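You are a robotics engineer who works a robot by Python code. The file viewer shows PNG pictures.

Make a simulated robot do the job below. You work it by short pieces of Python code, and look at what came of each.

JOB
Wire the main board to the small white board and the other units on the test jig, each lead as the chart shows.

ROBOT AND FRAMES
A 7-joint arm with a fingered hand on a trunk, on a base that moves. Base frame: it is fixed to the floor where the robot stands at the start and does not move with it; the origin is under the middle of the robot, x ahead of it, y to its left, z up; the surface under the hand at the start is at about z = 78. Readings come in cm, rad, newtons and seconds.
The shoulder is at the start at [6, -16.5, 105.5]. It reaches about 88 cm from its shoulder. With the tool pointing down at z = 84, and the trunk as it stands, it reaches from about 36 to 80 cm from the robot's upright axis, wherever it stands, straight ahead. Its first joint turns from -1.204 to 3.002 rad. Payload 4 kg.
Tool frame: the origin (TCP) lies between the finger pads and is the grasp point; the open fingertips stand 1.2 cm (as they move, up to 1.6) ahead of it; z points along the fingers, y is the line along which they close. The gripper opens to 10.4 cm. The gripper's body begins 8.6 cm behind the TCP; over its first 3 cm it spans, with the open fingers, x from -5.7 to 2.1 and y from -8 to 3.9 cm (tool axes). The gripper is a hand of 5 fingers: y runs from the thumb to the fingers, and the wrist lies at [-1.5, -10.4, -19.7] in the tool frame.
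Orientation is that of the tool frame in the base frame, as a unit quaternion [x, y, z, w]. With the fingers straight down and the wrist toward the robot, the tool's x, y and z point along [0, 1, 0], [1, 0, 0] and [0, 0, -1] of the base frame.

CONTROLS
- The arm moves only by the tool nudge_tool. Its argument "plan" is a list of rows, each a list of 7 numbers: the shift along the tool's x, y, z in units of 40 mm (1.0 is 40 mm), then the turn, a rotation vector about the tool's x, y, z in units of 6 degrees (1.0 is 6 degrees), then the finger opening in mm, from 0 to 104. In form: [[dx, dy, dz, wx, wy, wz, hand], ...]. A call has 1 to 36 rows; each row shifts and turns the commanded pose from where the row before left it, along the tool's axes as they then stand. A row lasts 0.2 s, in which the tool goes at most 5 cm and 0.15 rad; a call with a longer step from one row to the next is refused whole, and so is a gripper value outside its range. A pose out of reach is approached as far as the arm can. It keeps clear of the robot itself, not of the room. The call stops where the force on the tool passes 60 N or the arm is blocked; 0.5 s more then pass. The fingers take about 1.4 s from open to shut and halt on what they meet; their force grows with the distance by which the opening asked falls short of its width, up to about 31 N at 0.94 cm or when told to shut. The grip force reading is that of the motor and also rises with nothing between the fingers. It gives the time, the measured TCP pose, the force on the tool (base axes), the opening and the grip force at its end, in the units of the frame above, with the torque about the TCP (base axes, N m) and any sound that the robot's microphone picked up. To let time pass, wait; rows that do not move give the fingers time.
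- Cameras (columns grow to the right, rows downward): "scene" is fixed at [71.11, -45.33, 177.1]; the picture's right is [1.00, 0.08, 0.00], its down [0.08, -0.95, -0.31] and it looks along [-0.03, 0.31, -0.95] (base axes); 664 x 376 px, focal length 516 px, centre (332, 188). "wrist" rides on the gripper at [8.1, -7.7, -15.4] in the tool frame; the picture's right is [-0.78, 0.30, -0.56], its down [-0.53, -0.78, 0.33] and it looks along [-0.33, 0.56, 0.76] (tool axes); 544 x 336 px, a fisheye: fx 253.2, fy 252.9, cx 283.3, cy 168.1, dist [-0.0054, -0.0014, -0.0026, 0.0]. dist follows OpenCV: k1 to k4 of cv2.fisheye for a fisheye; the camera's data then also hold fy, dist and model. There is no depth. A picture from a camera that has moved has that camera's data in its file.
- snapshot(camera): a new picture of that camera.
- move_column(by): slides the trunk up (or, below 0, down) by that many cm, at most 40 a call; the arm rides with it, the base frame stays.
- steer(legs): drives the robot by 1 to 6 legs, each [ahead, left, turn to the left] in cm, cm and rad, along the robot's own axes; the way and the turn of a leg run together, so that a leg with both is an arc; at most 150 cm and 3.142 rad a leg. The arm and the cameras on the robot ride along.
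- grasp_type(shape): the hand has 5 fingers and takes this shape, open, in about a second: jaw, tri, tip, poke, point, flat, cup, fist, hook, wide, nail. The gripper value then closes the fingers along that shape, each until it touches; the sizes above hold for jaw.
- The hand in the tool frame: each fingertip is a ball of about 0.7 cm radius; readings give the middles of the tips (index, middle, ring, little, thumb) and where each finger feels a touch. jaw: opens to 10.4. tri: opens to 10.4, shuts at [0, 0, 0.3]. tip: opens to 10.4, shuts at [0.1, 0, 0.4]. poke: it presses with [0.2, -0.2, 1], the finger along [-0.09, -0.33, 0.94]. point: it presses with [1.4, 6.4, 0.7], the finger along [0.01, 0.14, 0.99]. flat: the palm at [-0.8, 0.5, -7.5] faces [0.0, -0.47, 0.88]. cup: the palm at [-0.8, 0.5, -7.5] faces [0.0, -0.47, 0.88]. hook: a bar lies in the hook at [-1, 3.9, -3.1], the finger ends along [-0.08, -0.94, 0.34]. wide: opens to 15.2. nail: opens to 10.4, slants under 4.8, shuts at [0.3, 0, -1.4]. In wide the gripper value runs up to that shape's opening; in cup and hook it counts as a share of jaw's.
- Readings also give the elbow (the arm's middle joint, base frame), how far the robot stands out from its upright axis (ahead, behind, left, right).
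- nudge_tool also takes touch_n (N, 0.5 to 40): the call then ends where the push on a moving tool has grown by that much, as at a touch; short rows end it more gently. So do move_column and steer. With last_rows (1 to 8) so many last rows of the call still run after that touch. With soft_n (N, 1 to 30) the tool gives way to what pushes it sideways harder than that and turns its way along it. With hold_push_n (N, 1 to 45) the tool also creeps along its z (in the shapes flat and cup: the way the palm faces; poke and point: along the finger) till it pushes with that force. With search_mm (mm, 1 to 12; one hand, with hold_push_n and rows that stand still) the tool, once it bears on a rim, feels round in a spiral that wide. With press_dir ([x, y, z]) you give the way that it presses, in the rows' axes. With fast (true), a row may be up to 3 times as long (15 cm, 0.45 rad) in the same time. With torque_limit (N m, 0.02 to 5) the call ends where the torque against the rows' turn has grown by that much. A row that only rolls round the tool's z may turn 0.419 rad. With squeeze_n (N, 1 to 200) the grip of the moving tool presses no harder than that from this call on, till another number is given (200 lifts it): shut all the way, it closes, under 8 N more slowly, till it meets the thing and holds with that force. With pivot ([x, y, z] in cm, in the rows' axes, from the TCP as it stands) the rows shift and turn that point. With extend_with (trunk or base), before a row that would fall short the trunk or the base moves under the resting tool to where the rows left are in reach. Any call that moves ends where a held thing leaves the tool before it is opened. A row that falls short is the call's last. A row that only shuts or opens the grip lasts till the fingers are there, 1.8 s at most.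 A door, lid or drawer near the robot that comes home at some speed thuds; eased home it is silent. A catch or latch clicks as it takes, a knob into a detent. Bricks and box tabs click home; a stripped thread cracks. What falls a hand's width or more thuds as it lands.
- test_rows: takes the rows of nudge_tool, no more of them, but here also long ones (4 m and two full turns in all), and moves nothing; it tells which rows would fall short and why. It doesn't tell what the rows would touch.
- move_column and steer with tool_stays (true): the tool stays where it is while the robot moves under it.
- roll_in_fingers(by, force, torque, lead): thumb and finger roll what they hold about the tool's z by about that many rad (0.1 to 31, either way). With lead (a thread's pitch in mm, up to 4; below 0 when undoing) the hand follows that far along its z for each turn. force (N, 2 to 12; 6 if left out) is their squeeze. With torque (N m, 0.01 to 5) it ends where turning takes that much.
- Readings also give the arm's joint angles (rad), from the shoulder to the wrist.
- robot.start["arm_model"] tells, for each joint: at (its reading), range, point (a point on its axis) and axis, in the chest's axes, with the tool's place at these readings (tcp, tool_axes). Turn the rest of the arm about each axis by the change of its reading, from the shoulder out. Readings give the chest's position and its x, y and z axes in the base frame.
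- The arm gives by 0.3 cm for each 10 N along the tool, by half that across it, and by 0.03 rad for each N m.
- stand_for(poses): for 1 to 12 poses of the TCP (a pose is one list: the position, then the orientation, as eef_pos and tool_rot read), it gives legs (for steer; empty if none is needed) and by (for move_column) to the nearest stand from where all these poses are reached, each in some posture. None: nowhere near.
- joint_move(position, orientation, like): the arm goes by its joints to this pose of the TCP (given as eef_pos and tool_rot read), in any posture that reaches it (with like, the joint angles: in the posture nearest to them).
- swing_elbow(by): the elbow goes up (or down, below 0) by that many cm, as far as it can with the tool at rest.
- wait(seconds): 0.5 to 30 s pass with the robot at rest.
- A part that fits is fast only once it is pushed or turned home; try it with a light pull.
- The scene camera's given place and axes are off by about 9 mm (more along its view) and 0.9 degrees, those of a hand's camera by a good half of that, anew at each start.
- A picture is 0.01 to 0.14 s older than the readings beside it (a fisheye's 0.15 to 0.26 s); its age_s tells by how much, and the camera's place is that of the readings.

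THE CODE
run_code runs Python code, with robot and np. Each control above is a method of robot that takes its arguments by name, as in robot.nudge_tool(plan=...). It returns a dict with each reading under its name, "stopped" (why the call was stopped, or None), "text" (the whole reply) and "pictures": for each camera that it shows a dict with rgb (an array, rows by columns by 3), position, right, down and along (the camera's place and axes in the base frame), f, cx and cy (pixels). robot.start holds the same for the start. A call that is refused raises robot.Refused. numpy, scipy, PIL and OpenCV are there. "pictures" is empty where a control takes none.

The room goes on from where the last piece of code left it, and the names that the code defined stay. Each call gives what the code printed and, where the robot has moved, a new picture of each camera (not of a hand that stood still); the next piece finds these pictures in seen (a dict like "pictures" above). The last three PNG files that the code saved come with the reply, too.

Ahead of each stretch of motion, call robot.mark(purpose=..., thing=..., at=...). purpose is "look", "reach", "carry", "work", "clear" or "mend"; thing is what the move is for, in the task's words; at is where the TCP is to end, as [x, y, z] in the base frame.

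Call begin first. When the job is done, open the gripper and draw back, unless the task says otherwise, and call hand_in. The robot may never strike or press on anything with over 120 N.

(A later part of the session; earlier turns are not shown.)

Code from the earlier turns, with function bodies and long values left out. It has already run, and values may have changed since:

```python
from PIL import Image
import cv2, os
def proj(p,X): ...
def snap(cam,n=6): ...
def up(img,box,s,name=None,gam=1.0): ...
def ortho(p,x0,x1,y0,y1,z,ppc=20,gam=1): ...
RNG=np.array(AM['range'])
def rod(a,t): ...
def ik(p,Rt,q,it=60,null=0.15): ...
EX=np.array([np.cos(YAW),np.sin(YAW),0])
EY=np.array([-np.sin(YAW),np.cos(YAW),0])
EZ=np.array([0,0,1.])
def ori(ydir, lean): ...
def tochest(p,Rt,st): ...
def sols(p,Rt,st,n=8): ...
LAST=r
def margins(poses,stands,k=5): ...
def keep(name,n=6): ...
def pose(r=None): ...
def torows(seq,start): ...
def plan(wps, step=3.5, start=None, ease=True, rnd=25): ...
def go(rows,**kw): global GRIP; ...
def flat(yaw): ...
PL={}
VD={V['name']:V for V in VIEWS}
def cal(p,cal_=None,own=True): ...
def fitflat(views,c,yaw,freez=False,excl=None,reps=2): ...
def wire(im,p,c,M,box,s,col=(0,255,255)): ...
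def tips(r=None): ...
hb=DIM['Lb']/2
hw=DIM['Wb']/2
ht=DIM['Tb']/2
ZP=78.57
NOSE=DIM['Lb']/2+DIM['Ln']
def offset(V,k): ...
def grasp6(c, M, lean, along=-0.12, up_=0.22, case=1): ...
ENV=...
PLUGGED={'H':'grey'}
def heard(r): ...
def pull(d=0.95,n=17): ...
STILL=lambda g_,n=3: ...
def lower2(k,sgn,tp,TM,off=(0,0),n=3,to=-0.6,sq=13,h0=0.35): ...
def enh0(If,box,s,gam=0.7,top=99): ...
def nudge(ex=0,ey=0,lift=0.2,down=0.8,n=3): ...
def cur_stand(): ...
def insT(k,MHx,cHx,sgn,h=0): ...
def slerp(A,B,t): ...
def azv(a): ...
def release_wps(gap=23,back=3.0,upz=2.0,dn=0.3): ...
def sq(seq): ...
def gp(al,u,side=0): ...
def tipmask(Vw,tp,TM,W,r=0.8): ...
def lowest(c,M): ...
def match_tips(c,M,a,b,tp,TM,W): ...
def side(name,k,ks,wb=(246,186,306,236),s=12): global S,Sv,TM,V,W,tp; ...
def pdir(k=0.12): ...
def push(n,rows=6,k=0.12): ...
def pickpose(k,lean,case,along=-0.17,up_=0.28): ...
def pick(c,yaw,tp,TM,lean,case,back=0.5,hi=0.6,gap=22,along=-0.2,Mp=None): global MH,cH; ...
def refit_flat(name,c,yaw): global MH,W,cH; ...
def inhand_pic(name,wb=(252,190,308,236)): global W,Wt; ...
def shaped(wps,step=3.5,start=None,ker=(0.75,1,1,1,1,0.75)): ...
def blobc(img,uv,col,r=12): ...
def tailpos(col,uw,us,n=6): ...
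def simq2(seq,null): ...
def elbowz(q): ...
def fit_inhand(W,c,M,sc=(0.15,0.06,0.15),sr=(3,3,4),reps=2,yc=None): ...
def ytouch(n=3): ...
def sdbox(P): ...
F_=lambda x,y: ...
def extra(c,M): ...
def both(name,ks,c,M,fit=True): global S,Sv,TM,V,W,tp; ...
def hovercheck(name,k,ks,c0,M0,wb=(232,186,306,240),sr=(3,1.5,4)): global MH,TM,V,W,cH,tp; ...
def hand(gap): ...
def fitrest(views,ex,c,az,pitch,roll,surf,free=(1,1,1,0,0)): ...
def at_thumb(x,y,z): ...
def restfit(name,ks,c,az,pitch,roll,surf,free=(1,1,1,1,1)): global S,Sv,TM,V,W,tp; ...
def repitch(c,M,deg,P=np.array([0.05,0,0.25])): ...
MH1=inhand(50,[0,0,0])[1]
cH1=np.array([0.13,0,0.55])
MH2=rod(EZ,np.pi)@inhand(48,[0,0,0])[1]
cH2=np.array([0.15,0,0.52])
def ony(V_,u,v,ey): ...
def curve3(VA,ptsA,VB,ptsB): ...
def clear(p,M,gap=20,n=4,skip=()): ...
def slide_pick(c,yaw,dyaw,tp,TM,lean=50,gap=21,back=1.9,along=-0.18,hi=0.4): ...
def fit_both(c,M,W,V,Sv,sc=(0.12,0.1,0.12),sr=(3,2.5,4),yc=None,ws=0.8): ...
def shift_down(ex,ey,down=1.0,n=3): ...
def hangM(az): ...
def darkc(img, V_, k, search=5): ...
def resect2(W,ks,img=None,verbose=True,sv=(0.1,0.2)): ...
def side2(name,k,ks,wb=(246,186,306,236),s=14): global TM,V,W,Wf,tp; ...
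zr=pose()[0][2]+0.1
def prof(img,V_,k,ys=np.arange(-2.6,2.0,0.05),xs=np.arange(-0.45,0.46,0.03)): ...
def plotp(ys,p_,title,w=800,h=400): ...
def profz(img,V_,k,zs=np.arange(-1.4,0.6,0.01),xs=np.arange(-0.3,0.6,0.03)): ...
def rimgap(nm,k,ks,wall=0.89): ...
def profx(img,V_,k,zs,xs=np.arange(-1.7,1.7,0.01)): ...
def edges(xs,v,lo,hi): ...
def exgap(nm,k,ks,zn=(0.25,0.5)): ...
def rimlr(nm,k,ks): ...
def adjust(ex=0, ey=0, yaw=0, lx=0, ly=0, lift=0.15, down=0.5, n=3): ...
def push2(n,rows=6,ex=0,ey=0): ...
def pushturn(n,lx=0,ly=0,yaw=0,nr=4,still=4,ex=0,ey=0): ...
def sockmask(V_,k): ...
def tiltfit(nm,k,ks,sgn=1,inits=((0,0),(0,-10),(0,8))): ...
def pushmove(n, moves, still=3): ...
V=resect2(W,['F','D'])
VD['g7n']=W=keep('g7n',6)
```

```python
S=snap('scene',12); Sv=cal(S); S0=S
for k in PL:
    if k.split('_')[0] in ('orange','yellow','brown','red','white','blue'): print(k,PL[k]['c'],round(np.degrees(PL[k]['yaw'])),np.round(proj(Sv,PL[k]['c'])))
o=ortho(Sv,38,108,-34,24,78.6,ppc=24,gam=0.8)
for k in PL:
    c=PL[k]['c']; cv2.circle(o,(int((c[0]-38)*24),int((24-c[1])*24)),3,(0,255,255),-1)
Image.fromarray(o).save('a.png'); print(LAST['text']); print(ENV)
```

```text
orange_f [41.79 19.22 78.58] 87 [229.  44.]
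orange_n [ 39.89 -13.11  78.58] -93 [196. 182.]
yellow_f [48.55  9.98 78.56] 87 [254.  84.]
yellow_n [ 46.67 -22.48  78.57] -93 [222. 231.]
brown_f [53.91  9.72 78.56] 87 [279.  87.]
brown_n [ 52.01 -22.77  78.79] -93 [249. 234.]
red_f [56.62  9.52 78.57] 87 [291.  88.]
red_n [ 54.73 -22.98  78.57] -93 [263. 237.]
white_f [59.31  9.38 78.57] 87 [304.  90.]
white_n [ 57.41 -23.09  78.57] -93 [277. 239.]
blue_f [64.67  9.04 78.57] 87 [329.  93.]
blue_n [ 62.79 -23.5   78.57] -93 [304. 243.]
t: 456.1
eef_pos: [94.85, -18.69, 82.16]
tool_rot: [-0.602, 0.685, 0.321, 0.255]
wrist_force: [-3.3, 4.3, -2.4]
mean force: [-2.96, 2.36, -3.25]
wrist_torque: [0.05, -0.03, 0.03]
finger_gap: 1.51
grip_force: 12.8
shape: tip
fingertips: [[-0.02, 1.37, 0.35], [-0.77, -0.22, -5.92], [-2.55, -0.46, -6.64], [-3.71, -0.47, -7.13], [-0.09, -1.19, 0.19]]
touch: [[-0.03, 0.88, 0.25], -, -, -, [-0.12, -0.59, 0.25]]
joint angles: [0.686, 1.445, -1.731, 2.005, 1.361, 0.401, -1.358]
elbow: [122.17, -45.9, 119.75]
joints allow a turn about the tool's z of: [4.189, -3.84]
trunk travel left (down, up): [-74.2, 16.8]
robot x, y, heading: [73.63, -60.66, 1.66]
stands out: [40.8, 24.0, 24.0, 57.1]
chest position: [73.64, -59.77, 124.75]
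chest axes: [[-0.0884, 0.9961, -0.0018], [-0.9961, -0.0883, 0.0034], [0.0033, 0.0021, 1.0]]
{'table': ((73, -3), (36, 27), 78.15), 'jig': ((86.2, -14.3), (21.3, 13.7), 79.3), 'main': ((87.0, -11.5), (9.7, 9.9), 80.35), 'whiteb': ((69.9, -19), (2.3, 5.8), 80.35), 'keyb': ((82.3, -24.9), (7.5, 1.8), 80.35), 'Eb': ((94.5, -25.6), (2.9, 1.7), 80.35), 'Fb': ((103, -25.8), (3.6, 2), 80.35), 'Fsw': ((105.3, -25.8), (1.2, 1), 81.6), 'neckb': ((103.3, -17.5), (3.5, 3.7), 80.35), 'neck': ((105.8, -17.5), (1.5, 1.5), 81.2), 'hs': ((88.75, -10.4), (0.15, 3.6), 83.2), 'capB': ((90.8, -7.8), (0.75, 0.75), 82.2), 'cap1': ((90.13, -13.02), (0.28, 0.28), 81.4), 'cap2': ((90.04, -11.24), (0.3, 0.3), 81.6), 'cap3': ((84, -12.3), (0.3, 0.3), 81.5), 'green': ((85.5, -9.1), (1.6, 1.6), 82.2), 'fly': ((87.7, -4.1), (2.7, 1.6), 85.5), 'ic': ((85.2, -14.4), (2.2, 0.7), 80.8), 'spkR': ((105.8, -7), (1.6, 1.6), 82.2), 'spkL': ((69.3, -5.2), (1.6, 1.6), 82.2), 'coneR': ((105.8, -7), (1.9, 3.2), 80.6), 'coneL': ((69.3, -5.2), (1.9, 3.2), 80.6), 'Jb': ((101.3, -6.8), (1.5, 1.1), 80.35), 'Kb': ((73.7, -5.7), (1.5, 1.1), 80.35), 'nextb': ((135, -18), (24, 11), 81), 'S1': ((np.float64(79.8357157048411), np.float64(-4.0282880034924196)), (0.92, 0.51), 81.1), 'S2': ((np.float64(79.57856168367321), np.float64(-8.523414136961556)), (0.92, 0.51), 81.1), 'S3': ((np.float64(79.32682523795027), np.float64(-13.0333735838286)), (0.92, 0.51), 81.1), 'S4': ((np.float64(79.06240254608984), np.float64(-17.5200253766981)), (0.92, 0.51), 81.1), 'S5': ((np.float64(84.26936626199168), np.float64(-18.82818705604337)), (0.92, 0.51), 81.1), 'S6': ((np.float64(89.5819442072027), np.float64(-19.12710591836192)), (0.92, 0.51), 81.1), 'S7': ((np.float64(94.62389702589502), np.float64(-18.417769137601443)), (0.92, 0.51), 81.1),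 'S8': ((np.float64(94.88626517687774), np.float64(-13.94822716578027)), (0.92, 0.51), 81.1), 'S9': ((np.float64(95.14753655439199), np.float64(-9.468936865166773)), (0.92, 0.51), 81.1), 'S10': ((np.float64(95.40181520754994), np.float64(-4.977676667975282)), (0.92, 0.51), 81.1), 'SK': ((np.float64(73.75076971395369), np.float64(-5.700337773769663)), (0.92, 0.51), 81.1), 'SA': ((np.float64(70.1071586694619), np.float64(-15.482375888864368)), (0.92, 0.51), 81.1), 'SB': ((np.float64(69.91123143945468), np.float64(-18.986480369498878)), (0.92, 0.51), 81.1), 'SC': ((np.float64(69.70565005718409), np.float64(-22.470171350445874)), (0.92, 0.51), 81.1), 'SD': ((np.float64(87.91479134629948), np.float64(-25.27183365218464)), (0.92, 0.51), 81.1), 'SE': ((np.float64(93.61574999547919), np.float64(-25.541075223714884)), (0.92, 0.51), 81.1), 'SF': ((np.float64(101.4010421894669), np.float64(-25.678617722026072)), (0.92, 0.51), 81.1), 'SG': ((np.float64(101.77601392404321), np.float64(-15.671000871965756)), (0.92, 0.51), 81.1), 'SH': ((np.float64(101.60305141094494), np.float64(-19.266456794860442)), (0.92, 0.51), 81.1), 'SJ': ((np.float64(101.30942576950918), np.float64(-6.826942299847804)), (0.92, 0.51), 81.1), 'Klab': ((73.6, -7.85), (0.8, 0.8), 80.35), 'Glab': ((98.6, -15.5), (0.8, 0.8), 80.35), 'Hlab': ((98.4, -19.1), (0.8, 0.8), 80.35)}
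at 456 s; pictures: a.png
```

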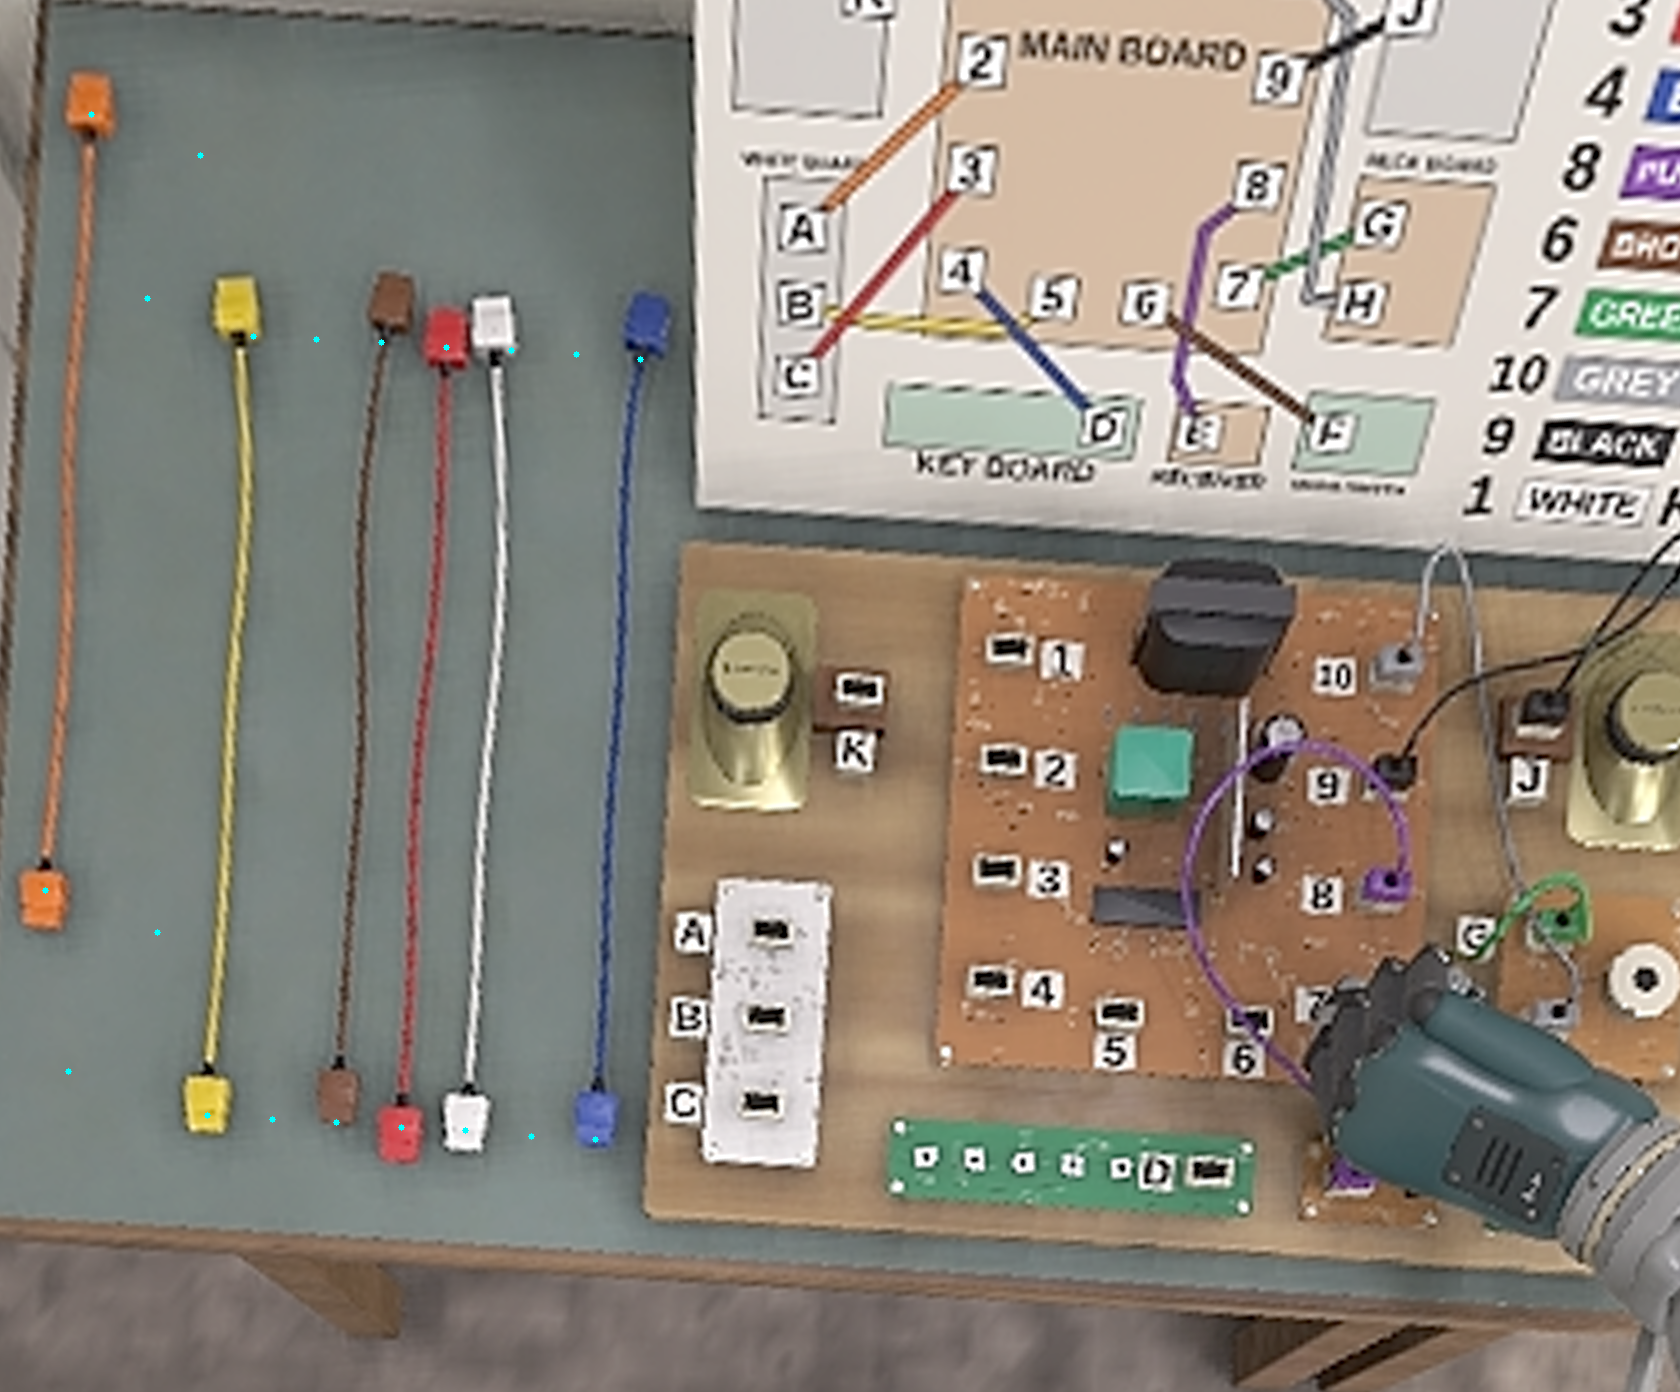

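```python
px={'orange_f':(90,103),'orange_n':(44,897),'yellow_f':(236,308),'yellow_n':(207,1100),'brown_f':(391,303),'brown_n':(338,1095),'red_f':(446,337),'red_n':(400,1130),'white_f':(492,324),'white_n':(466,1118),'blue_f':(647,324),'blue_n':(597,1115)}
tl=[]
for k,(u,v) in px.items():
    yaw=np.radians(87 if k[-1]=='f' else -93); c=np.array([38+u/24,24-v/24,ZP])-flat(yaw)[:,0]*0.33
    c,yaw,e=fitflat([Sv],c,yaw,reps=3); PL[k]={'c':c,'yaw':yaw}; print(k,c,round(np.degrees(yaw)),round(e,1))
    u,v=proj(Sv,c).astype(int); bx=(u-12,v-12,u+12,v+12); im=up(S['rgb'],bx,12).copy(); wire(im,Sv,c,flat(yaw),bx,12); tl.append(im)
Image.fromarray(np.vstack([np.hstack(tl[0::2]),np.hstack(tl[1::2])])).save('a.png')
print(MH1,cH1,MH2,cH2)
```

```text
orange_f [41.75 19.28 78.57] 87 8.9
orange_n [ 39.85 -13.11  78.57] -92 10.9
yellow_f [47.91 10.76 78.57] 93 13.9
yellow_n [ 46.65 -21.6   78.57] -93 15.3
brown_f [54.28 11.06 78.57] 80 9.7
brown_n [ 52.1  -21.33  78.57] -92 8.2
red_f [56.66  9.52 78.57] 85 19.5
red_n [ 54.71 -22.92  78.57] -92 9.5
white_f [58.54 10.05 78.57] 94 19.6
white_n [ 57.43 -22.36  78.57] -94 17.6
blue_f [64.89 10.18 78.57] 79 8.4
blue_n [ 62.87 -22.28  78.57] -93 9.5
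[[-0.64  0.   -0.77]
 [ 0.    1.    0.  ]
 [ 0.77  0.   -0.64]] [0.13 0.   0.55] [[ 0.67 -0.    0.74]
 [-0.   -1.   -0.  ]
 [ 0.74  0.   -0.67]] [0.15 0.   0.52]
at 456 s; pictures: a.png
```

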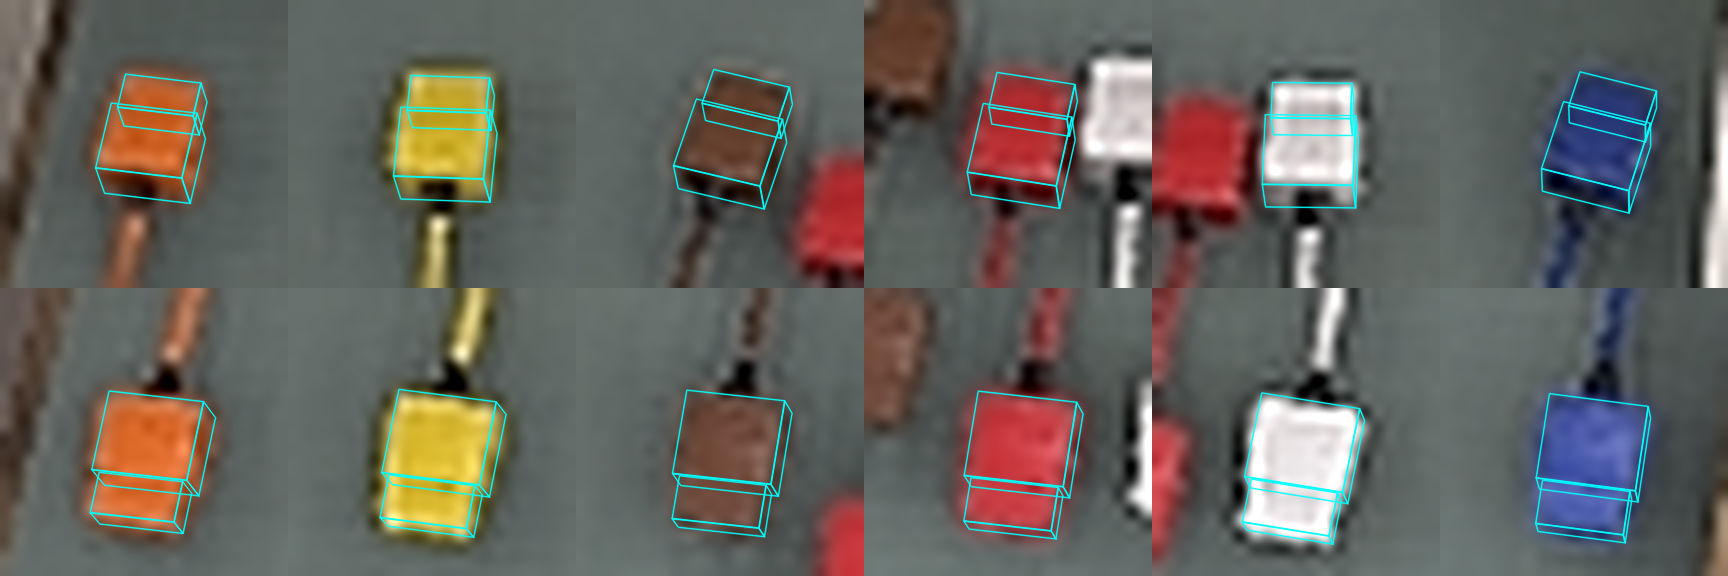

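```python
import time
names=[];poses=[]
for k in ['orange_n','yellow_n','white_n','blue_n']: names.append(k); poses.append(pickpose(k,50,1))
for k in ['1','K','A','C','4','D','6','F']: names.append(k); poses.append(insT(k,MH1,cH1,1,-0.5))
for x in (72,86): names.append('tail%d'%x); poses.append(grasp6(np.array([x,-32.5,68]),hangM(-3),50,-0.2,0,1))
Ml=ori(EX,0); names.append('lift'); poses.append((np.array([68,-28,112.]),Ml))
def tdist(x,y):
    P=np.array([x,y,0])-[73,-3,0]; return np.hypot(max(abs(P@EX)-34,0),max(abs(P@EY)-25.5,0))
stands=[(x,y,h,z) for x in (0,10,20,30,40,50) for y in (-60,-48,-36,-24,-10,5) for h in (-0.8,-0.4,0,0.4,0.8) for z in (115,128) if 29<tdist(x,y)<48]
t0=time.time(); m=margins(poses,stands,k=3); print(len(stands),time.time()-t0); print(names)
idx=[i for i,n in enumerate(names) if n not in('F','orange_n')]
sc=np.sort(m[:,idx],1)[:,:3]@[1,0.5,0.25]
for i in np.argsort(-sc)[:14]: print(stands[i],np.round(m[i],2))
```

```text
130 4.365820407867432
['orange_n', 'yellow_n', 'white_n', 'blue_n', '1', 'K', 'A', 'C', '4', 'D', '6', 'F', 'tail72', 'tail86', 'lift']
(10, -36, 0.4, 115) [-1.    0.09  0.16  0.23  0.7   0.68  0.79  0.53  1.02  0.82  0.81 -1.    1.01  0.76  0.43]
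(10, -36, 0.8, 115) [ 0.16  0.05  0.15  0.23  1.13  0.86  0.05  0.49  0.86  0.74  1.16 -1.    0.82  1.03  0.1 ]
(0, -24, 0.8, 115) [ 0.16  0.22  0.32  0.43  1.11  1.05  0.83  0.52  0.52  0.57  0.39 -1.    1.12 -1.    0.34]
(10, -36, 0.8, 128) [ 0.11  0.13  0.23  0.33  1.02  0.98  0.87  0.79  1.14  0.94  0.77 -1.    0.97 -1.    0.32]
(0, -36, 0.8, 115) [ 0.14  0.14  0.22  0.32  0.82  1.22  0.64  0.84  1.17  0.6   0.09 -1.    0.74 -1.    0.27]
(10, 5, 0.8, 115) [-1.    0.03  0.25  0.39  0.8   0.73  0.58  0.64  0.75  0.37  0.64 -1.    0.48 -1.    0.2 ]
(10, -48, 0.8, 128) [-1.    0.05  0.24  0.29  0.42  0.56  0.96  0.88  0.28  0.78  0.38 -1.    1.01 -1.    0.13]
(10, 5, 0.4, 115) [ 0.04  0.09  0.02  0.32  0.71  0.8   0.68  0.81  1.04  0.24  0.5  -1.    0.63 -1.    0.35]
(10, -48, 0.8, 115) [-1.   -1.    0.08  0.14  0.94  0.5   0.02  0.64  0.87  0.99  0.64 -1.    0.91  0.58  0.3 ]
(10, -36, 0.4, 128) [-1.    0.07  0.14  0.27  0.49  0.49  0.44  0.97  0.82  0.56 -1.   -1.    0.95 -1.    0.22]
(0, -48, -0.8, 115) [-1. -1. -1. -1. -1. -1. -1. -1. -1. -1. -1. -1. -1. -1. -1.]
(0, -48, -0.8, 128) [-1. -1. -1. -1. -1. -1. -1. -1. -1. -1. -1. -1. -1. -1. -1.]
(0, -48, 0, 115) [-1.   -1.   -1.   -1.   -1.   -1.   -1.    0.19 -1.   -1.   -1.   -1.   -1.   -1.    0.06]
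(0, -48, 0, 128) [-1.   -1.   -1.   -1.   -1.   -1.   -1.   -1.   -1.   -1.   -1.   -1.   -1.   -1.    0.16]
at 456 s; pictures: none, as the robot has not moved
```

```python
stands=[(x,y,h,z) for x in (-8,0,8) for y in (-34,-24,-12,0,10) for h in (-0.3,0.1,0.5,0.8,1.1,1.4) for z in (105,115,125) if 29<tdist(x,y)<55]
t0=time.time(); m=margins(poses,stands,k=5); print(len(stands),time.time()-t0); print(names)
idx=[i for i,n in enumerate(names) if n not in('F','orange_n','tail86','6','D')]
sc=np.sort(m[:,idx],1)[:,:3]@[1,0.5,0.25]
for i in np.argsort(-sc)[:16]: print(stands[i],np.round(m[i],2))
print(RNG)
for st in [stands[i] for i in np.argsort(-sc)[:2]]:
    for n in ('white_n','K','tail72','lift'):
        print(st,n,[(np.round(q,2),round(mm,2)) for q,mm in sols(*poses[names.index(n)],st,10)])
```

```text
270 15.775226593017578
['orange_n', 'yellow_n', 'white_n', 'blue_n', '1', 'K', 'A', 'C', '4', 'D', '6', 'F', 'tail72', 'tail86', 'lift']
(-8, -24, 1.4, 105) [ 0.19  0.28  0.6   0.7   0.86  0.85  0.71  0.66  0.84 -1.   -1.   -1.    0.69 -1.    0.6 ]
(0, -12, 0.8, 115) [ 0.2   0.3   0.45  0.49  1.06  0.98  0.74  0.7   0.94 -1.   -1.   -1.    0.82 -1.    0.62]
(8, -12, 0.1, 125) [ 0.24  0.41  0.34  0.39  0.75  0.68  0.59  1.08  0.96 -1.   -1.   -1.    0.47 -1.    0.52]
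(8, -12, 0.5, 125) [ 0.24  0.4   0.44  0.32  0.92  0.94  0.87  0.91  1.06  0.52  0.47 -1.    0.75 -1.    0.46]
(0, -24, 0.8, 125) [ 0.18  0.31  0.39  0.5   0.82  1.2   1.05  0.97  0.99 -1.   -1.   -1.    0.63 -1.    0.64]
(8, -12, 1.1, 125) [ 0.2   0.35  0.38  0.37  0.83  0.72  0.81  0.62  0.91  0.61  0.69 -1.    0.61 -1.    0.4 ]
(0, -12, 0.5, 115) [ 0.19  0.34  0.39  0.37  1.02  1.12  0.96  1.    1.02 -1.   -1.   -1.    0.78 -1.    0.47]
(-8, -34, 1.1, 115) [ 0.17  0.28  0.4   0.52  0.45  1.02  0.98  0.71  0.82 -1.   -1.   -1.    0.81 -1.    0.5 ]
(-8, -34, 1.4, 105) [-1.    0.3   0.56  0.51  0.83  1.01  0.84  0.71  0.64 -1.   -1.   -1.    0.56 -1.    0.32]
(8, -12, 0.8, 125) [ 0.24  0.34  0.44  0.5   0.43  0.86  0.75  0.32  1.11  0.67  0.69 -1.    0.76 -1.    0.39]
(0, -34, 1.4, 125) [ 0.18  0.25  0.46  0.44  0.92  0.66  0.65  0.66  0.91 -1.   -1.   -1.    0.73 -1.    0.59]
(-8, -34, 1.4, 115) [ 0.21  0.36  0.27  0.67  0.62  0.77  0.96  0.81  0.83 -1.   -1.   -1.    0.72 -1.    0.49]
(0, 0, 0.1, 105) [ 0.2   0.3   0.35  0.42  0.8   1.16  1.1   1.16  0.7  -1.   -1.   -1.    0.35 -1.    0.42]
(-8, -12, 0.8, 105) [ 0.19  0.33  0.26  0.55  0.83  1.09  0.87  0.9   0.8  -1.   -1.   -1.    0.64 -1.    0.57]
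(0, -24, 1.1, 125) [ 0.21  0.27  0.31  0.53  0.99  0.91  0.58  0.66  1.06 -1.   -1.   -1.    0.59 -1.    0.54]
(-8, -34, 1.1, 105) [ 0.05  0.24  0.4   0.4   0.71  1.17  0.89  0.77  0.99 -1.   -1.   -1.    0.65 -1.    0.52]
[[-1.15  2.97]
 [-0.4   2.57]
 [-2.57  2.57]
 [ 0.03  2.51]
 [-2.86  2.86]
 [-2.01  2.01]
 [-3.    3.  ]]
(-8, -24, 1.4, 105) white_n [(array([ 0.53,  0.2 ,  1.21,  1.83, -1.19, -1.34, -0.45]), np.float64(0.6)), (array([ 1.3 ,  0.13,  1.76,  1.83, -1.75, -0.53, -0.55]), np.float64(0.53)), (array([-0.24,  2.1 , -0.82,  1.83,  1.22, -1.29,  1.55]), np.float64(0.46)), (array([0.88, 0.11, 1.46, 1.83, 1.72, 0.98, 2.59]), np.float64(0.42)), (array([-0.23,  0.65,  0.82,  1.83,  2.69,  2.  , -3.  ]), np.float64(0.0))]
(-8, -24, 1.4, 105) K [(array([-0.29,  0.86,  1.17,  1.34,  0.83, -1.09,  0.73]), np.float64(0.86)), (array([ 0.26,  0.73,  1.32,  1.34,  0.43, -1.35,  0.36]), np.float64(0.65)), (array([ 0.25,  1.99, -1.31,  1.34,  1.35,  0.17,  1.92]), np.float64(0.57)), (array([ 0.86,  0.66,  1.56,  1.34, -0.09, -1.44, -0.13]), np.float64(0.57)), (array([-0.63,  0.96,  1.13,  1.34, -2.11,  0.9 , -2.24]), np.float64(0.52))]
(-8, -24, 1.4, 105) tail72 [(array([-0.48,  1.53, -1.72,  0.86, -1.19, -1.09, -1.16]), np.float64(0.67)), (array([-0.49,  0.7 ,  1.7 ,  0.86,  1.19, -1.1 , -0.16]), np.float64(0.66)), (array([-0.4 ,  0.71,  1.81,  0.86, -2.1 ,  1.16,  2.95]), np.float64(0.06)), (array([-1.15,  0.82,  0.97,  0.86, -0.65,  0.6 ,  2.8 ]), np.float64(0.0))]
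(-8, -24, 1.4, 105) lift [(array([2.31, 0.71, 0.92, 1.25, 1.52, 1.35, 2.4 ]), np.float64(0.6)), (array([ 2.05,  0.87,  0.75,  1.25, -1.28, -1.61, -0.71]), np.float64(0.4)), (array([ 0.97,  2.32, -0.79,  1.25,  1.52, -1.43,  0.57]), np.float64(0.25))]
(0, -12, 0.8, 115) white_n [(array([ 0.12, -0.05,  0.51,  1.92, -1.  , -1.45, -0.13]), np.float64(0.35)), (array([ 1.22,  1.27, -1.88,  1.92, -2.55,  1.86, -1.72]), np.float64(0.15)), (array([-0.04,  0.39,  0.17,  1.92,  2.48,  1.81, -2.94]), np.float64(0.06)), (array([ 0.37, -0.35,  0.86,  1.92,  1.93,  1.07,  2.82]), np.float64(0.05))]
(0, -12, 0.8, 115) K [(array([-0.07,  1.21, -0.1 ,  1.53,  0.96, -0.5 ,  1.26]), np.float64(0.98)), (array([ 0.3 ,  0.35,  0.72,  1.53,  0.56, -1.21,  0.36]), np.float64(0.75)), (array([1.65, 0.21, 2.25, 1.53, 2.49, 1.13, 1.97]), np.float64(0.32)), (array([-0.97,  2.07, -0.06,  1.53,  2.25,  0.34,  0.89]), np.float64(0.18))]
(0, -12, 0.8, 115) tail72 [(array([-0.09,  0.69,  0.91,  0.86,  1.37, -0.98, -0.36]), np.float64(0.82)), (array([-0.18,  1.34, -0.76,  0.86,  0.6 ,  0.57,  1.95]), np.float64(0.82)), (array([ 0.3 ,  1.39, -1.48,  0.86, -2.18, -0.65, -1.34]), np.float64(0.68)), (array([ 0.39,  0.56,  1.61,  0.86,  0.51, -1.34, -0.64]), np.float64(0.67)), (array([ 0.07,  0.61,  1.16,  0.86, -2.08,  1.13,  2.72]), np.float64(0.28))]
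(0, -12, 0.8, 115) lift [(array([ 1.87,  0.14,  1.3 ,  1.72, -1.34, -1.43, -1.07]), np.float64(0.54)), (array([ 0.71,  2.08, -0.62,  1.72,  1.53, -1.19,  0.78]), np.float64(0.49)), (array([ 0.71,  2.08, -0.61,  1.72, -1.61,  1.19, -2.36]), np.float64(0.49)), (array([-0.54,  1.38,  1.25,  1.72, -2.12,  1.79, -2.54]), np.float64(0.22)), (array([-0.33,  1.36,  1.09,  1.72,  0.97, -1.83,  0.57]), np.float64(0.18))]
at 456 s; pictures: none, as the robot has not moved
```

```python
azs=[180,200,220,235,250,267,285]
ps=[grasp6(np.array([57,-21,ZP]),flat(np.radians(a)),50,-0.17,0.28,1) for a in azs]
sts=[(8,-12,0.5,125),(8,-12,0.8,125),(4,-20,0.8,125),(0,-24,0.8,125),(8,-30,0.8,125),(8,-30,1.2,125),(10,-36,0.8,128),(0,-34,1.4,125),(15,-45,1.2,125),(25,-55,1.2,125),(40,-60,1.6,125)]
m=margins(ps,sts,k=12); print(azs)
for s_,r_ in zip(sts,m): print(s_,np.round(r_,2))
for k in ['orange_n','yellow_n','brown_n','red_n','white_n','blue_n']: print(k,clear(*pickpose(k,50,1),21,3))
P0=dict(PLUGGED)
order=['1','K','2','A','5','B','3','C','4','D','6','F']
for k in order: print(k,clear(*insT(k,MH1,cH1,1,-0.8),16,4,skip=('S'+k,))); PLUGGED[k]='x'
for k in order: PLUGGED.pop(k)
for k in order:
    for j in order: PLUGGED[j]='x'
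    PLUGGED.pop(k); print('last',k,clear(*insT(k,MH1,cH1,1,-0.8),16,2,skip=('S'+k,)))
PLUGGED.clear(); PLUGGED.update(P0)
```

```text
[180, 200, 220, 235, 250, 267, 285]
(8, -12, 0.5, 125) [0.15 0.14 0.18 0.24 0.31 0.42 0.61]
(8, -12, 0.8, 125) [0.4  0.24 0.24 0.28 0.35 0.37 0.5 ]
(4, -20, 0.8, 125) [0.15 0.32 0.23 0.25 0.31 0.39 0.54]
(0, -24, 0.8, 125) [-1.    0.1   0.29  0.29  0.34  0.39  0.55]
(8, -30, 0.8, 125) [0.1  0.2  0.13 0.15 0.2  0.27 0.36]
(8, -30, 1.2, 125) [0.19 0.27 0.27 0.22 0.22 0.32 0.41]
(10, -36, 0.8, 128) [-1.    0.04  0.12  0.16  0.19  0.23  0.37]
(0, -34, 1.4, 125) [-1.    0.21  0.56  0.51  0.43  0.44  0.53]
(15, -45, 1.2, 125) [0.15 0.13 0.14 0.14 0.17 0.18 0.28]
(25, -55, 1.2, 125) [0.2  0.09 0.11 0.05 0.04 0.13 0.17]
(40, -60, 1.6, 125) [0.52 0.33 0.18 0.16 0.12 0.13 0.14]
orange_n [(0.38, 'table', 'thb'), (9.0, 'jig', 'idxtip'), (9.0, 'main', 'idxtip')]
yellow_n [(0.38, 'table', 'thb'), (9.0, 'jig', 'idxtip'), (9.0, 'main', 'idxtip')]
brown_n [(0.38, 'table', 'thb'), (8.19, 'jig', 'idx'), (9.0, 'main', 'idxtip')]
red_n [(0.38, 'table', 'thb'), (5.54, 'jig', 'idx'), (8.38, 'whiteb', 'idx')]
white_n [(0.38, 'table', 'thb'), (2.83, 'jig', 'idx'), (5.55, 'whiteb', 'idx')]
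blue_n [(-0.74, 'jig', 'idx'), (0.28, 'whiteb', 'idx'), (0.38, 'table', 'thb')]
1 [(1.02, 'green', 'rngK'), (1.1, 'fly', 'idx'), (1.34, 'main', 'litK'), (1.54, 'S2', 'rng')]
K [(0.14, 'spkL', 'thb'), (0.44, 'Kb', 'nail'), (0.82, 'coneL', 'nail'), (1.29, 'Klab', 'thbtip')]
2 [(1.34, 'main', 'litK'), (1.43, 'green', 'idx'), (1.54, 'S3', 'rng'), (1.54, 'ic', 'rngK')]
A [(0.44, 'whiteb', 'nail'), (0.97, 'SC', 'litK'), (1.72, 'SB', 'rng'), (2.39, 'jig', 'litK')]
5 [(0.98, 'SD', 'litK'), (1.34, 'keyb', 'litK'), (1.37, 'main', 'idx'), (2.14, 'S6', 'idx')]
B [(0.44, 'whiteb', 'nail'), (1.73, 'SC', 'rng'), (2.39, 'jig', 'litK'), (2.56, 'SA', 'idxtip')]
3 [(1.07, 'P5', 'rngK'), (1.34, 'main', 'litK'), (1.54, 'S4', 'rng'), (1.64, 'b5', 'rngK')]
C [(0.44, 'whiteb', 'nail'), (2.42, 'jig', 'idx'), (2.54, 'SB', 'idxtip'), (2.61, 'PB', 'idxtip')]
4 [(1.34, 'keyb', 'litK'), (1.36, 'P5', 'idx'), (1.37, 'main', 'idx'), (1.46, 'b5', 'idx')]
D [(0.44, 'keyb', 'nail'), (1.91, 'Eb', 'idxtip'), (1.98, 'PE', 'idx'), (2.26, 'bE', 'idx')]
6 [(0.21, 'PD', 'lit'), (0.34, 'bD', 'lit'), (0.49, 'PE', 'rngK'), (1.03, 'bE', 'rngK')]
F [(0.42, 'Fsw', 'idxtip'), (0.44, 'Fb', 'nail'), (2.11, 'Eb', 'thbtip'), (2.42, 'jig', 'idx')]
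last 1 [(-0.36, 'b2', 'rng'), (0.19, 'P2', 'rng')]
last K [(0.14, 'spkL', 'thb'), (0.44, 'Kb', 'nail')]
last 2 [(-0.38, 'b3', 'rng'), (0.19, 'P3', 'rng')]
last A [(-0.33, 'bC', 'lit'), (-0.08, 'PC', 'lit')]
last 5 [(0.28, 'PD', 'rngK'), (0.75, 'bD', 'rngK')]
last B [(0.08, 'bC', 'mid'), (0.44, 'whiteb', 'nail')]
last 3 [(-0.35, 'b4', 'rng'), (0.19, 'P4', 'rng')]
last C [(0.44, 'whiteb', 'nail'), (2.42, 'jig', 'idx')]
last 4 [(1.34, 'keyb', 'litK'), (1.36, 'P5', 'idx')]
last D [(0.44, 'keyb', 'nail'), (1.91, 'Eb', 'idxtip')]
last 6 [(0.21, 'PD', 'lit'), (0.34, 'bD', 'lit')]
last F [(0.42, 'Fsw', 'idxtip'), (0.44, 'Fb', 'nail')]
at 456 s; pictures: none, as the robot has not moved
```

```python
C,Rr,N=hand(20)
for c_,r_,n_ in zip(C,Rr,N):
    if c_[2]>-4.5 or n_.endswith('K') or n_.startswith('cam'): print(n_,np.round(c_,2),round(r_,2),end=' | ')
def plugclear(p,M,gap,others):
    C,Rr,N=hand(gap); Pw=p+C@M.T; out=[]
    for k in others:
        c=PL[k]['c']; Mp=flat(PL[k]['yaw']); L=(Pw-c)@Mp
        for nm,x0,h in (('body',0,(hb,hw,ht)),('nose',(hb+NOSE)/2,((NOSE-hb)/2,0.705,0.295)),('boot',-hb-0.4,(0.4,0.2,0.2)),('cable',-hb-2.8,(2.0,0.13,0.1))):
            q=np.abs(L-[x0,0,-0.1 if nm=='cable' else 0])-h; d=np.linalg.norm(np.maximum(q,0),axis=1)+np.minimum(q.max(1),0)-Rr; i=d.argmin(); out.append((round(float(d[i]),2),k,nm,str(N[i])))
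    return sorted(out)[:2]
print()
left=['orange','yellow','brown','red','white','blue']
for e_ in 'nf':
  for col in ['brown','red','white']:
    for dy in (-10,0,10):
        p,M=grasp6(PL[col+'_'+e_]['c'],flat(PL[col+'_'+e_]['yaw']+np.radians(dy)),50,-0.17,0.28,1)
        print(col,e_,dy,plugclear(p,M,19,[o+'_'+e_ for o in left if o!=col]))
```

```text
idxtip [0.1  1.75 0.46] 0.65 | idxtip [0.12 1.91 0.06] 0.67 | idx [ 0.15  2.07 -0.35] 0.68 | idx [ 0.18  2.23 -0.75] 0.7 | idx [ 0.2   2.4  -1.16] 0.72 | idx [ 0.2   2.4  -1.16] 0.72 | idx [ 0.25  2.66 -1.61] 0.75 | idx [ 0.3   2.92 -2.06] 0.78 | idx [ 0.35  3.19 -2.51] 0.82 | idx [ 0.4   3.46 -2.96] 0.85 | idx [ 0.4   3.46 -2.96] 0.85 | idx [ 0.52  3.39 -3.92] 0.91 | thbtip [ 0.   -1.8   0.35] 0.68 | thbtip [ 0.18 -2.07 -0.16] 0.72 | thb [ 0.35 -2.35 -0.68] 0.76 | thb [ 0.52 -2.62 -1.19] 0.81 | thb [ 0.7 -2.9 -1.7] 0.85 | thb [ 0.7 -2.9 -1.7] 0.85 | thb [ 0.68 -3.14 -2.65] 0.96 | thb [ 0.65 -3.38 -3.6 ] 1.08 | mid [-0.88 -0.15 -4.28] 0.67 | mid [-0.85  0.1  -3.85] 0.68 | mid [-0.82  0.35 -3.42] 0.7 | mid [-0.8  0.6 -3. ] 0.72 | mid [-0.8  0.6 -3. ] 0.72 | mid [-0.8  1.1 -3.1] 0.74 | mid [-0.8  1.6 -3.2] 0.77 | mid [-0.8  2.1 -3.3] 0.8 | mid [-0.8  2.6 -3.4] 0.82 | mid [-0.8  2.6 -3.4] 0.82 | mid [-0.8   2.65 -4.3 ] 0.86 | rng [-2.58  0.15 -4.32] 0.7 | rng [-2.6  0.4 -3.9] 0.72 | rng [-2.6  0.4 -3.9] 0.72 | rng [-2.62  0.92 -3.95] 0.74 | rng [-2.65  1.45 -4.  ] 0.76 | rng [-2.68  1.98 -4.05] 0.78 | rng [-2.7  2.5 -4.1] 0.8 | rng [-2.7  2.5 -4.1] 0.8 | cam [ -1.5  -7.5 -16. ] 0.8 | cam [  0.95  -7.7  -16.05] 0.8 | cam [  3.4  -7.9 -16.1] 0.8 | cam [  5.85  -8.1  -16.15] 0.8 | cam [  8.3  -8.3 -16.2] 0.8 | cam [  8.4  -8.3 -16.2] 2.2 | cam [  8.43  -8.33 -16.22] 2.2 | cam [  8.45  -8.35 -16.25] 2.2 | cam [  8.48  -8.38 -16.28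] 2.2 | cam [  8.5  -8.4 -16.3] 2.2 | rngK [-2.95  2.65 -3.55] 0.8 | midK [-1.    2.85 -2.95] 0.8 | litK [-4.5  2.  -4.3] 0.75 | nail [-0.38 -1.85  1.1 ] 0.17 | 
brown n -10 [(-0.09, 'red_n', 'boot', 'idxtip'), (0.04, 'red_n', 'cable', 'idxtip')]
brown n 0 [(0.09, 'red_n', 'cable', 'idxtip'), (0.1, 'red_n', 'boot', 'idxtip')]
brown n 10 [(0.19, 'red_n', 'cable', 'idxtip'), (0.27, 'red_n', 'boot', 'idxtip')]
red n -10 [(-0.64, 'white_n', 'body', 'idxtip'), (-0.59, 'brown_n', 'body', 'thbtip')]
red n 0 [(-0.64, 'white_n', 'body', 'idxtip'), (-0.54, 'brown_n', 'body', 'thbtip')]
red n 10 [(-0.53, 'white_n', 'body', 'idxtip'), (-0.49, 'brown_n', 'nose', 'thbtip')]
white n -10 [(-0.13, 'red_n', 'body', 'nail'), (0.11, 'red_n', 'boot', 'thbtip')]
white n 0 [(-0.38, 'red_n', 'body', 'thbtip'), (-0.08, 'red_n', 'boot', 'thbtip')]
white n 10 [(-0.5, 'red_n', 'body', 'thbtip'), (-0.23, 'red_n', 'boot', 'thb')]
brown f -10 [(-0.59, 'red_f', 'body', 'thbtip'), (-0.49, 'red_f', 'nose', 'thbtip')]
brown f 0 [(-0.59, 'red_f', 'body', 'thbtip'), (-0.57, 'red_f', 'nose', 'thbtip')]
brown f 10 [(-0.6, 'red_f', 'nose', 'thbtip'), (-0.56, 'red_f', 'body', 'thbtip')]
red f -10 [(-0.47, 'white_f', 'boot', 'thbtip'), (-0.43, 'white_f', 'body', 'nail')]
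red f 0 [(-0.54, 'white_f', 'boot', 'thbtip'), (-0.52, 'white_f', 'body', 'thbtip')]
red f 10 [(-0.74, 'white_f', 'body', 'thbtip'), (-0.49, 'white_f', 'boot', 'thbtip')]
white f -10 [(-0.79, 'red_f', 'body', 'idxtip'), (-0.51, 'red_f', 'nose', 'idxtip')]
white f 0 [(-0.86, 'red_f', 'body', 'idxtip'), (-0.21, 'red_f', 'nose', 'idxtip')]
white f 10 [(-0.86, 'red_f', 'body', 'idxtip'), (-0.29, 'red_f', 'boot', 'idxtip')]
at 456 s; pictures: none, as the robot has not moved
```

```python
names=[];poses=[]
for k in ['orange_n','yellow_n','white_n','blue_n']: names.append(k); poses.append(pickpose(k,50,1))
for k in ['1','K','C','D','F']: names.append(k+'R'); poses.append(insT(k,MH1,cH1,1,-0.5))
for k in ['A','4','F']: names.append(k+'b'); poses.append(insT(k,MH1,cH1,-1,-0.5))
for x in (72,86): names.append('tail%d'%x); poses.append(grasp6(np.array([x,-32.5,68]),hangM(-3),50,-0.2,0,1))
stands=[(x,y,h,z) for x in (15,25,35,45,55) for y in (-64,-57,-48,-40) for h in (0.6,1.0,1.4,1.8,2.2) for z in (125,133,140) if 28<tdist(x,y)<38]
t0=time.time(); m=margins(poses,stands,k=6); print(len(stands),time.time()-t0); print(names)
sc=np.minimum(m[:,1:4].min(1),0.45)+0.1*np.clip(m[:,4:],-1,0.4).sum(1)
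for i in np.argsort(-sc)[:12]: print(stands[i],np.round(m[i],2))
print()
for i in np.argsort(-m[:,1:4].min(1))[:6]: print(stands[i],np.round(m[i],2))
st=stands[np.argmax(sc)]
for n in ('white_n','KR','tail72'): print(st,n,[(np.round(q,2),round(float(mm),2)) for q,mm in sols(*poses[names.index(n)],st,16)])
```

```text
135 9.59212851524353
['orange_n', 'yellow_n', 'white_n', 'blue_n', '1R', 'KR', 'CR', 'DR', 'FR', 'Ab', '4b', 'Fb', 'tail72', 'tail86']
(45, -57, 2.2, 133) [ 0.09  0.34  0.34  0.39  0.48  0.42  0.27  0.59  0.81  0.66  0.44 -1.    0.37  0.67]
(55, -57, 2.2, 125) [0.   0.24 0.3  0.24 0.48 0.41 0.19 0.23 0.48 0.64 0.76 0.34 0.3  0.11]
(55, -57, 2.2, 140) [-1.    0.22  0.4   0.36  0.51  0.51  0.48  0.45  0.22  0.67  0.6  -1.    0.41  0.64]
(55, -57, 2.2, 133) [-1.    0.24  0.36  0.36  0.4   0.31  0.42  0.17  0.66  0.87  0.74 -1.    0.44  0.3 ]
(45, -57, 2.2, 125) [ 0.16  0.24  0.26  0.28  0.46  0.46  0.17  0.4   0.77  0.68  0.53 -1.    0.2   0.17]
(55, -57, 1.8, 125) [-1.    0.09  0.16  0.19  0.47  0.44  0.29  0.21  0.41  0.63  0.58  0.27  0.41  0.29]
(35, -57, 2.2, 125) [ 0.19  0.24  0.23  0.34  0.52  0.49  0.27  0.66  0.69  0.42  0.03 -1.    0.22  0.23]
(35, -57, 2.2, 140) [-1.    0.43  0.51  0.51  0.63  0.6   0.34  0.33  0.65 -1.   -1.   -1.    0.44  0.48]
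(35, -57, 2.2, 133) [ 0.22  0.36  0.43  0.3   0.59  0.54  0.45  0.81  0.34  0.24 -1.   -1.    0.58  0.81]
(45, -64, 2.2, 125) [-1.    0.19  0.16  0.21  0.45  0.58  0.25  0.46  0.44  0.42  0.26 -1.    0.3   0.61]
(55, -64, 2.2, 125) [-1.    0.15  0.2   0.2   0.63  0.44  0.27  0.17  0.53  0.59  0.32 -1.    0.39  0.38]
(35, -57, 1.8, 125) [ 0.06  0.19  0.16  0.18  0.76  0.5   0.26  0.42  0.86  0.27  0.03 -1.    0.48  0.42]

(15, -48, 2.2, 133) [ 0.46  0.65  0.75  0.86  0.76  0.83  0.22  0.49 -1.   -1.   -1.   -1.    0.6  -1.  ]
(15, -48, 2.2, 140) [ 0.54  0.6   0.78  0.77  0.62  0.89  0.33 -1.   -1.   -1.   -1.   -1.   -1.   -1.  ]
(15, -48, 2.2, 125) [ 0.34  0.47  0.74  0.84  0.86  0.82  0.64  0.51 -1.   -1.   -1.   -1.    0.22 -1.  ]
(15, -57, 2.2, 133) [ 0.34  0.46  0.54  0.73  0.77  0.71  0.38  0.55 -1.   -1.   -1.   -1.    0.47 -1.  ]
(35, -57, 2.2, 140) [-1.    0.43  0.51  0.51  0.63  0.6   0.34  0.33  0.65 -1.   -1.   -1.    0.44  0.48]
(15, -48, 1.8, 140) [ 0.4   0.4   0.48  0.55  0.79  0.78  0.82  0.58 -1.   -1.   -1.   -1.    0.3  -1.  ]
(45, -57, 2.2, 133) white_n [(array([ 0.81,  0.93, -1.78,  1.34, -1.47,  1.65, -0.75]), 0.36), (array([ 0.61,  0.94, -1.45,  1.34,  1.51, -1.78,  2.4 ]), 0.23), (array([ 0.98, -0.29,  2.05,  1.34,  1.03,  1.31, -2.03]), 0.12), (array([ 0.57, -0.35,  1.38,  1.34, -1.59, -1.72,  1.  ]), 0.05)]
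(45, -57, 2.2, 133) KR [(array([-0.37, -0.02,  0.65,  1.8 , -0.62, -1.02,  2.14]), 0.39), (array([ 0.04,  1.32, -1.18,  1.8 ,  0.16, -1.43, -2.63]), 0.38), (array([-0.39,  0.01,  0.62,  1.8 ,  2.53,  1.04, -0.97]), 0.33), (array([ 0.77, -0.31,  2.05,  1.8 ,  0.08, -0.42,  0.11]), 0.1)]
(45, -57, 2.2, 133) tail72 [(array([-0.09,  0.78, -1.63,  1.51, -0.06, -1.64, -2.09]), 0.36), (array([-0.85,  0.13, -0.06,  1.51,  2.12,  1.1 ,  0.2 ]), 0.3), (array([ 0.35,  0.64, -2.33,  1.51, -2.8 ,  1.59,  1.43]), 0.07)]
at 456 s; pictures: none, as the robot has not moved
```

```python
def simst(seq,st,q,null=0.1):
    out=[]
    for P,N_,g in seq:
        a,b=tochest(P,N_,st); q,e,m=ik(a,b,q,it=12,null=null); out.append((q,e,m))
    return out
MI=insT('K',MH1,cH1,1)[1]
def edge_y(x): return (-25.5-x*EY[0])/EY[1]
def cyc(col,k1,k2,zt):
    pp,Mp=pickpose(col+'_n',50,1); p1=insT(k1,MH1,cH1,1,-0.8)[0]; p2=insT(k2,MH1,cH1,1,-0.8)[0]; xt=p1[0]-1; yt=edge_y(xt)-2
    pt,Mt=grasp6(np.array([xt,yt,zt]),hangM(-3),50,-0.2,0,1); back=-MI[:,2]
    w=[(pp+[0,3,5],Mp,20),(pp,Mp,0),(pp+[0,3,12],slerp(Mp,MI,0.3),0),((pp[0],-14,108),MI,0),((xt,yt-6,107),MI,0),((xt-6,yt-4,93),MI,0),(p1+[-4,-2,5],MI,0),(p1,MI,0),(p1+back*5,MI,20),
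       ((xt,yt-6,86),MI,20),(pt+back*4,Mt,20),(pt,Mt,0),((xt,yt-4,84),MI,0),(p2+[0,-3,6],MI,0),(p2,MI,0),(p2+back*6,MI,20),(pp+[0,3,12],slerp(Mp,MI,0.3),20)]
    return w
CY=[('orange','A','2',64),('yellow','B','5',61),('brown','6','F',61),('red','3','C',67),('blue','4','D',62)]
def evalst(st,cy,n=10):
    w=cyc(*cy); _,seq=plan(w[1:],start=(np.array(w[0][0]),w[0][1],20),step=4.5,ease=False,rnd=5); res=[]
    for q,m in sols(w[0][0],w[0][1],st,n):
        o=simst(seq,st,q); ms=[x[2] if x[1]<0.3 else -1 for x in o]; i=int(np.argmin(ms)); res.append((round(float(ms[i]),2),i,len(ms),np.round(q,1),np.round(o[i][0],1)))
    return sorted(res,key=lambda r:-r[0])
t0=time.time()
for st in [(8,-12,0.8,125),(10,-36,1.2,125),(10,-40,1.8,125),(15,-48,1.8,128),(15,-48,2.2,128),(25,-55,2.2,130),(35,-57,2.2,130),(35,-57,2.6,130),(45,-57,2.4,130)]:
    r_=evalst(st,CY[3]); print(st,r_[:2])
print(time.time()-t0)
```

```text
(8, -12, 0.8, 125) [(-1.0, 5, 57, array([-0.2, -0.1,  0.2,  2.1, -1. , -1.6,  0.2]), array([-0.1, -0. ,  0.6,  2.5, -0.3, -1.8,  0. ])), (-1.0, 5, 57, array([-0.3,  0.1,  0.1,  2.1,  2.3,  1.8, -2.9]), array([-0.1,  0. ,  0.6,  2.5,  2.9,  1.8, -3. ]))]
(10, -36, 1.2, 125) [(-1.0, 8, 57, array([ 0.1, -0.2,  0.4,  1.8, -1.3, -1.7,  0.3]), array([ 0.3, -0.2,  0.6,  2.5, -0.5, -1.9,  0.2])), (-1.0, 8, 57, array([ 0.1, -0.2,  0.3,  1.8,  1.9,  1.8, -2.8]), array([ 0.2, -0.1,  0.6,  2.5,  2.7,  2. , -2.8]))]
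(10, -40, 1.8, 125) [(-1.0, 7, 57, array([-0.2,  1.5, -0.7,  1.9, -2. ,  1.8, -1.1]), array([ 0.3,  2.4, -1.4,  2.5, -2.5,  0.9, -0.2])), (-1.0, 7, 57, array([ 0.3, -0.2,  1.2,  1.9, -1.3, -1.5,  0.2]), array([ 0.6, -0. ,  1.5,  2.5, -0.6, -1.7, -0.2]))]
(15, -48, 1.8, 128) [(-1.0, 8, 57, array([ 1.3, -0.1,  2.2,  1.7,  0.5,  0.7, -2.3]), array([ 2.3,  0.3,  2.3,  2.5,  0.2, -0.7, -2. ])), (-1.0, 8, 57, array([ 0.4, -0.2,  1.1,  1.7, -1.5, -1.6,  0.4]), array([ 0.5, -0.3,  1.2,  2.5, -0.6, -1.6,  0.2]))]
(15, -48, 2.2, 128) [(-1.0, 8, 57, array([-0.2,  1.6, -1. ,  1.7, -1.7,  1.4, -1. ]), array([ 0.3,  2.4, -1.8,  2.5, -2.8,  0.9,  0.2])), (-1.0, 8, 57, array([ 0.3, -0. ,  1.5,  1.7, -1.4, -1.5,  0.3]), array([ 0.7,  0.2,  1.9,  2.5, -0.5, -1.6, -0.2]))]
(25, -55, 2.2, 130) [(-1.0, 5, 57, array([ 1. , -0. ,  2.1,  1.6,  1. ,  1. , -2.5]), array([ 1.3, -0.2,  2. ,  2.3,  1.9,  0.8, -3. ])), (-1.0, 7, 57, array([ 0.3,  1.4, -1.2,  1.6,  1.4, -1.7,  2.2]), array([ 0.6,  2. , -1.4,  2.5,  0.9, -1.4,  3. ]))]
(35, -57, 2.2, 130) [(-1.0, 8, 57, array([ 0.9,  1.2, -1.8,  1.6, -1.5,  1.8, -0.8]), array([ 0.9,  1.7, -1.5,  2.5, -2.2,  1.9,  0.1])), (-1.0, 2, 57, array([ 0.7, -0.3,  1.5,  1.6, -1.7, -1.6,  0.7]), array([ 0.7, -0.4,  1.5,  1.9, -1.6, -1.5,  0.7]))]
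(35, -57, 2.6, 130) [(-1.0, 7, 57, array([ 0.2,  1.6, -1.3,  1.6, -1.3,  1.4, -0.9]), array([ 0.1,  2.2, -1.4,  2.5, -2.2,  1.1,  0.3])), (-1.0, 7, 57, array([-0.5,  1.5, -0.6,  1.6, -1.4,  1.4, -0.9]), array([-0.2,  2.3, -1.2,  2.5, -2.2,  0.9,  0.5]))]
(45, -57, 2.4, 130) [(-1.0, 8, 57, array([ 0.7,  1.2, -1.5,  1.6, -1.4,  1.8, -0.7]), array([ 0.8,  1.6, -1.3,  2.5, -2. ,  2. ,  0.4])), (-1.0, 2, 57, array([ 0.8, -0.3,  1.7,  1.6, -1.8, -1.6,  0.8]), array([ 0.9, -0.4,  1.7,  1.9, -1.7, -1.4,  0.8]))]
23.137248277664185
at 456 s; pictures: none, as the robot has not moved
```

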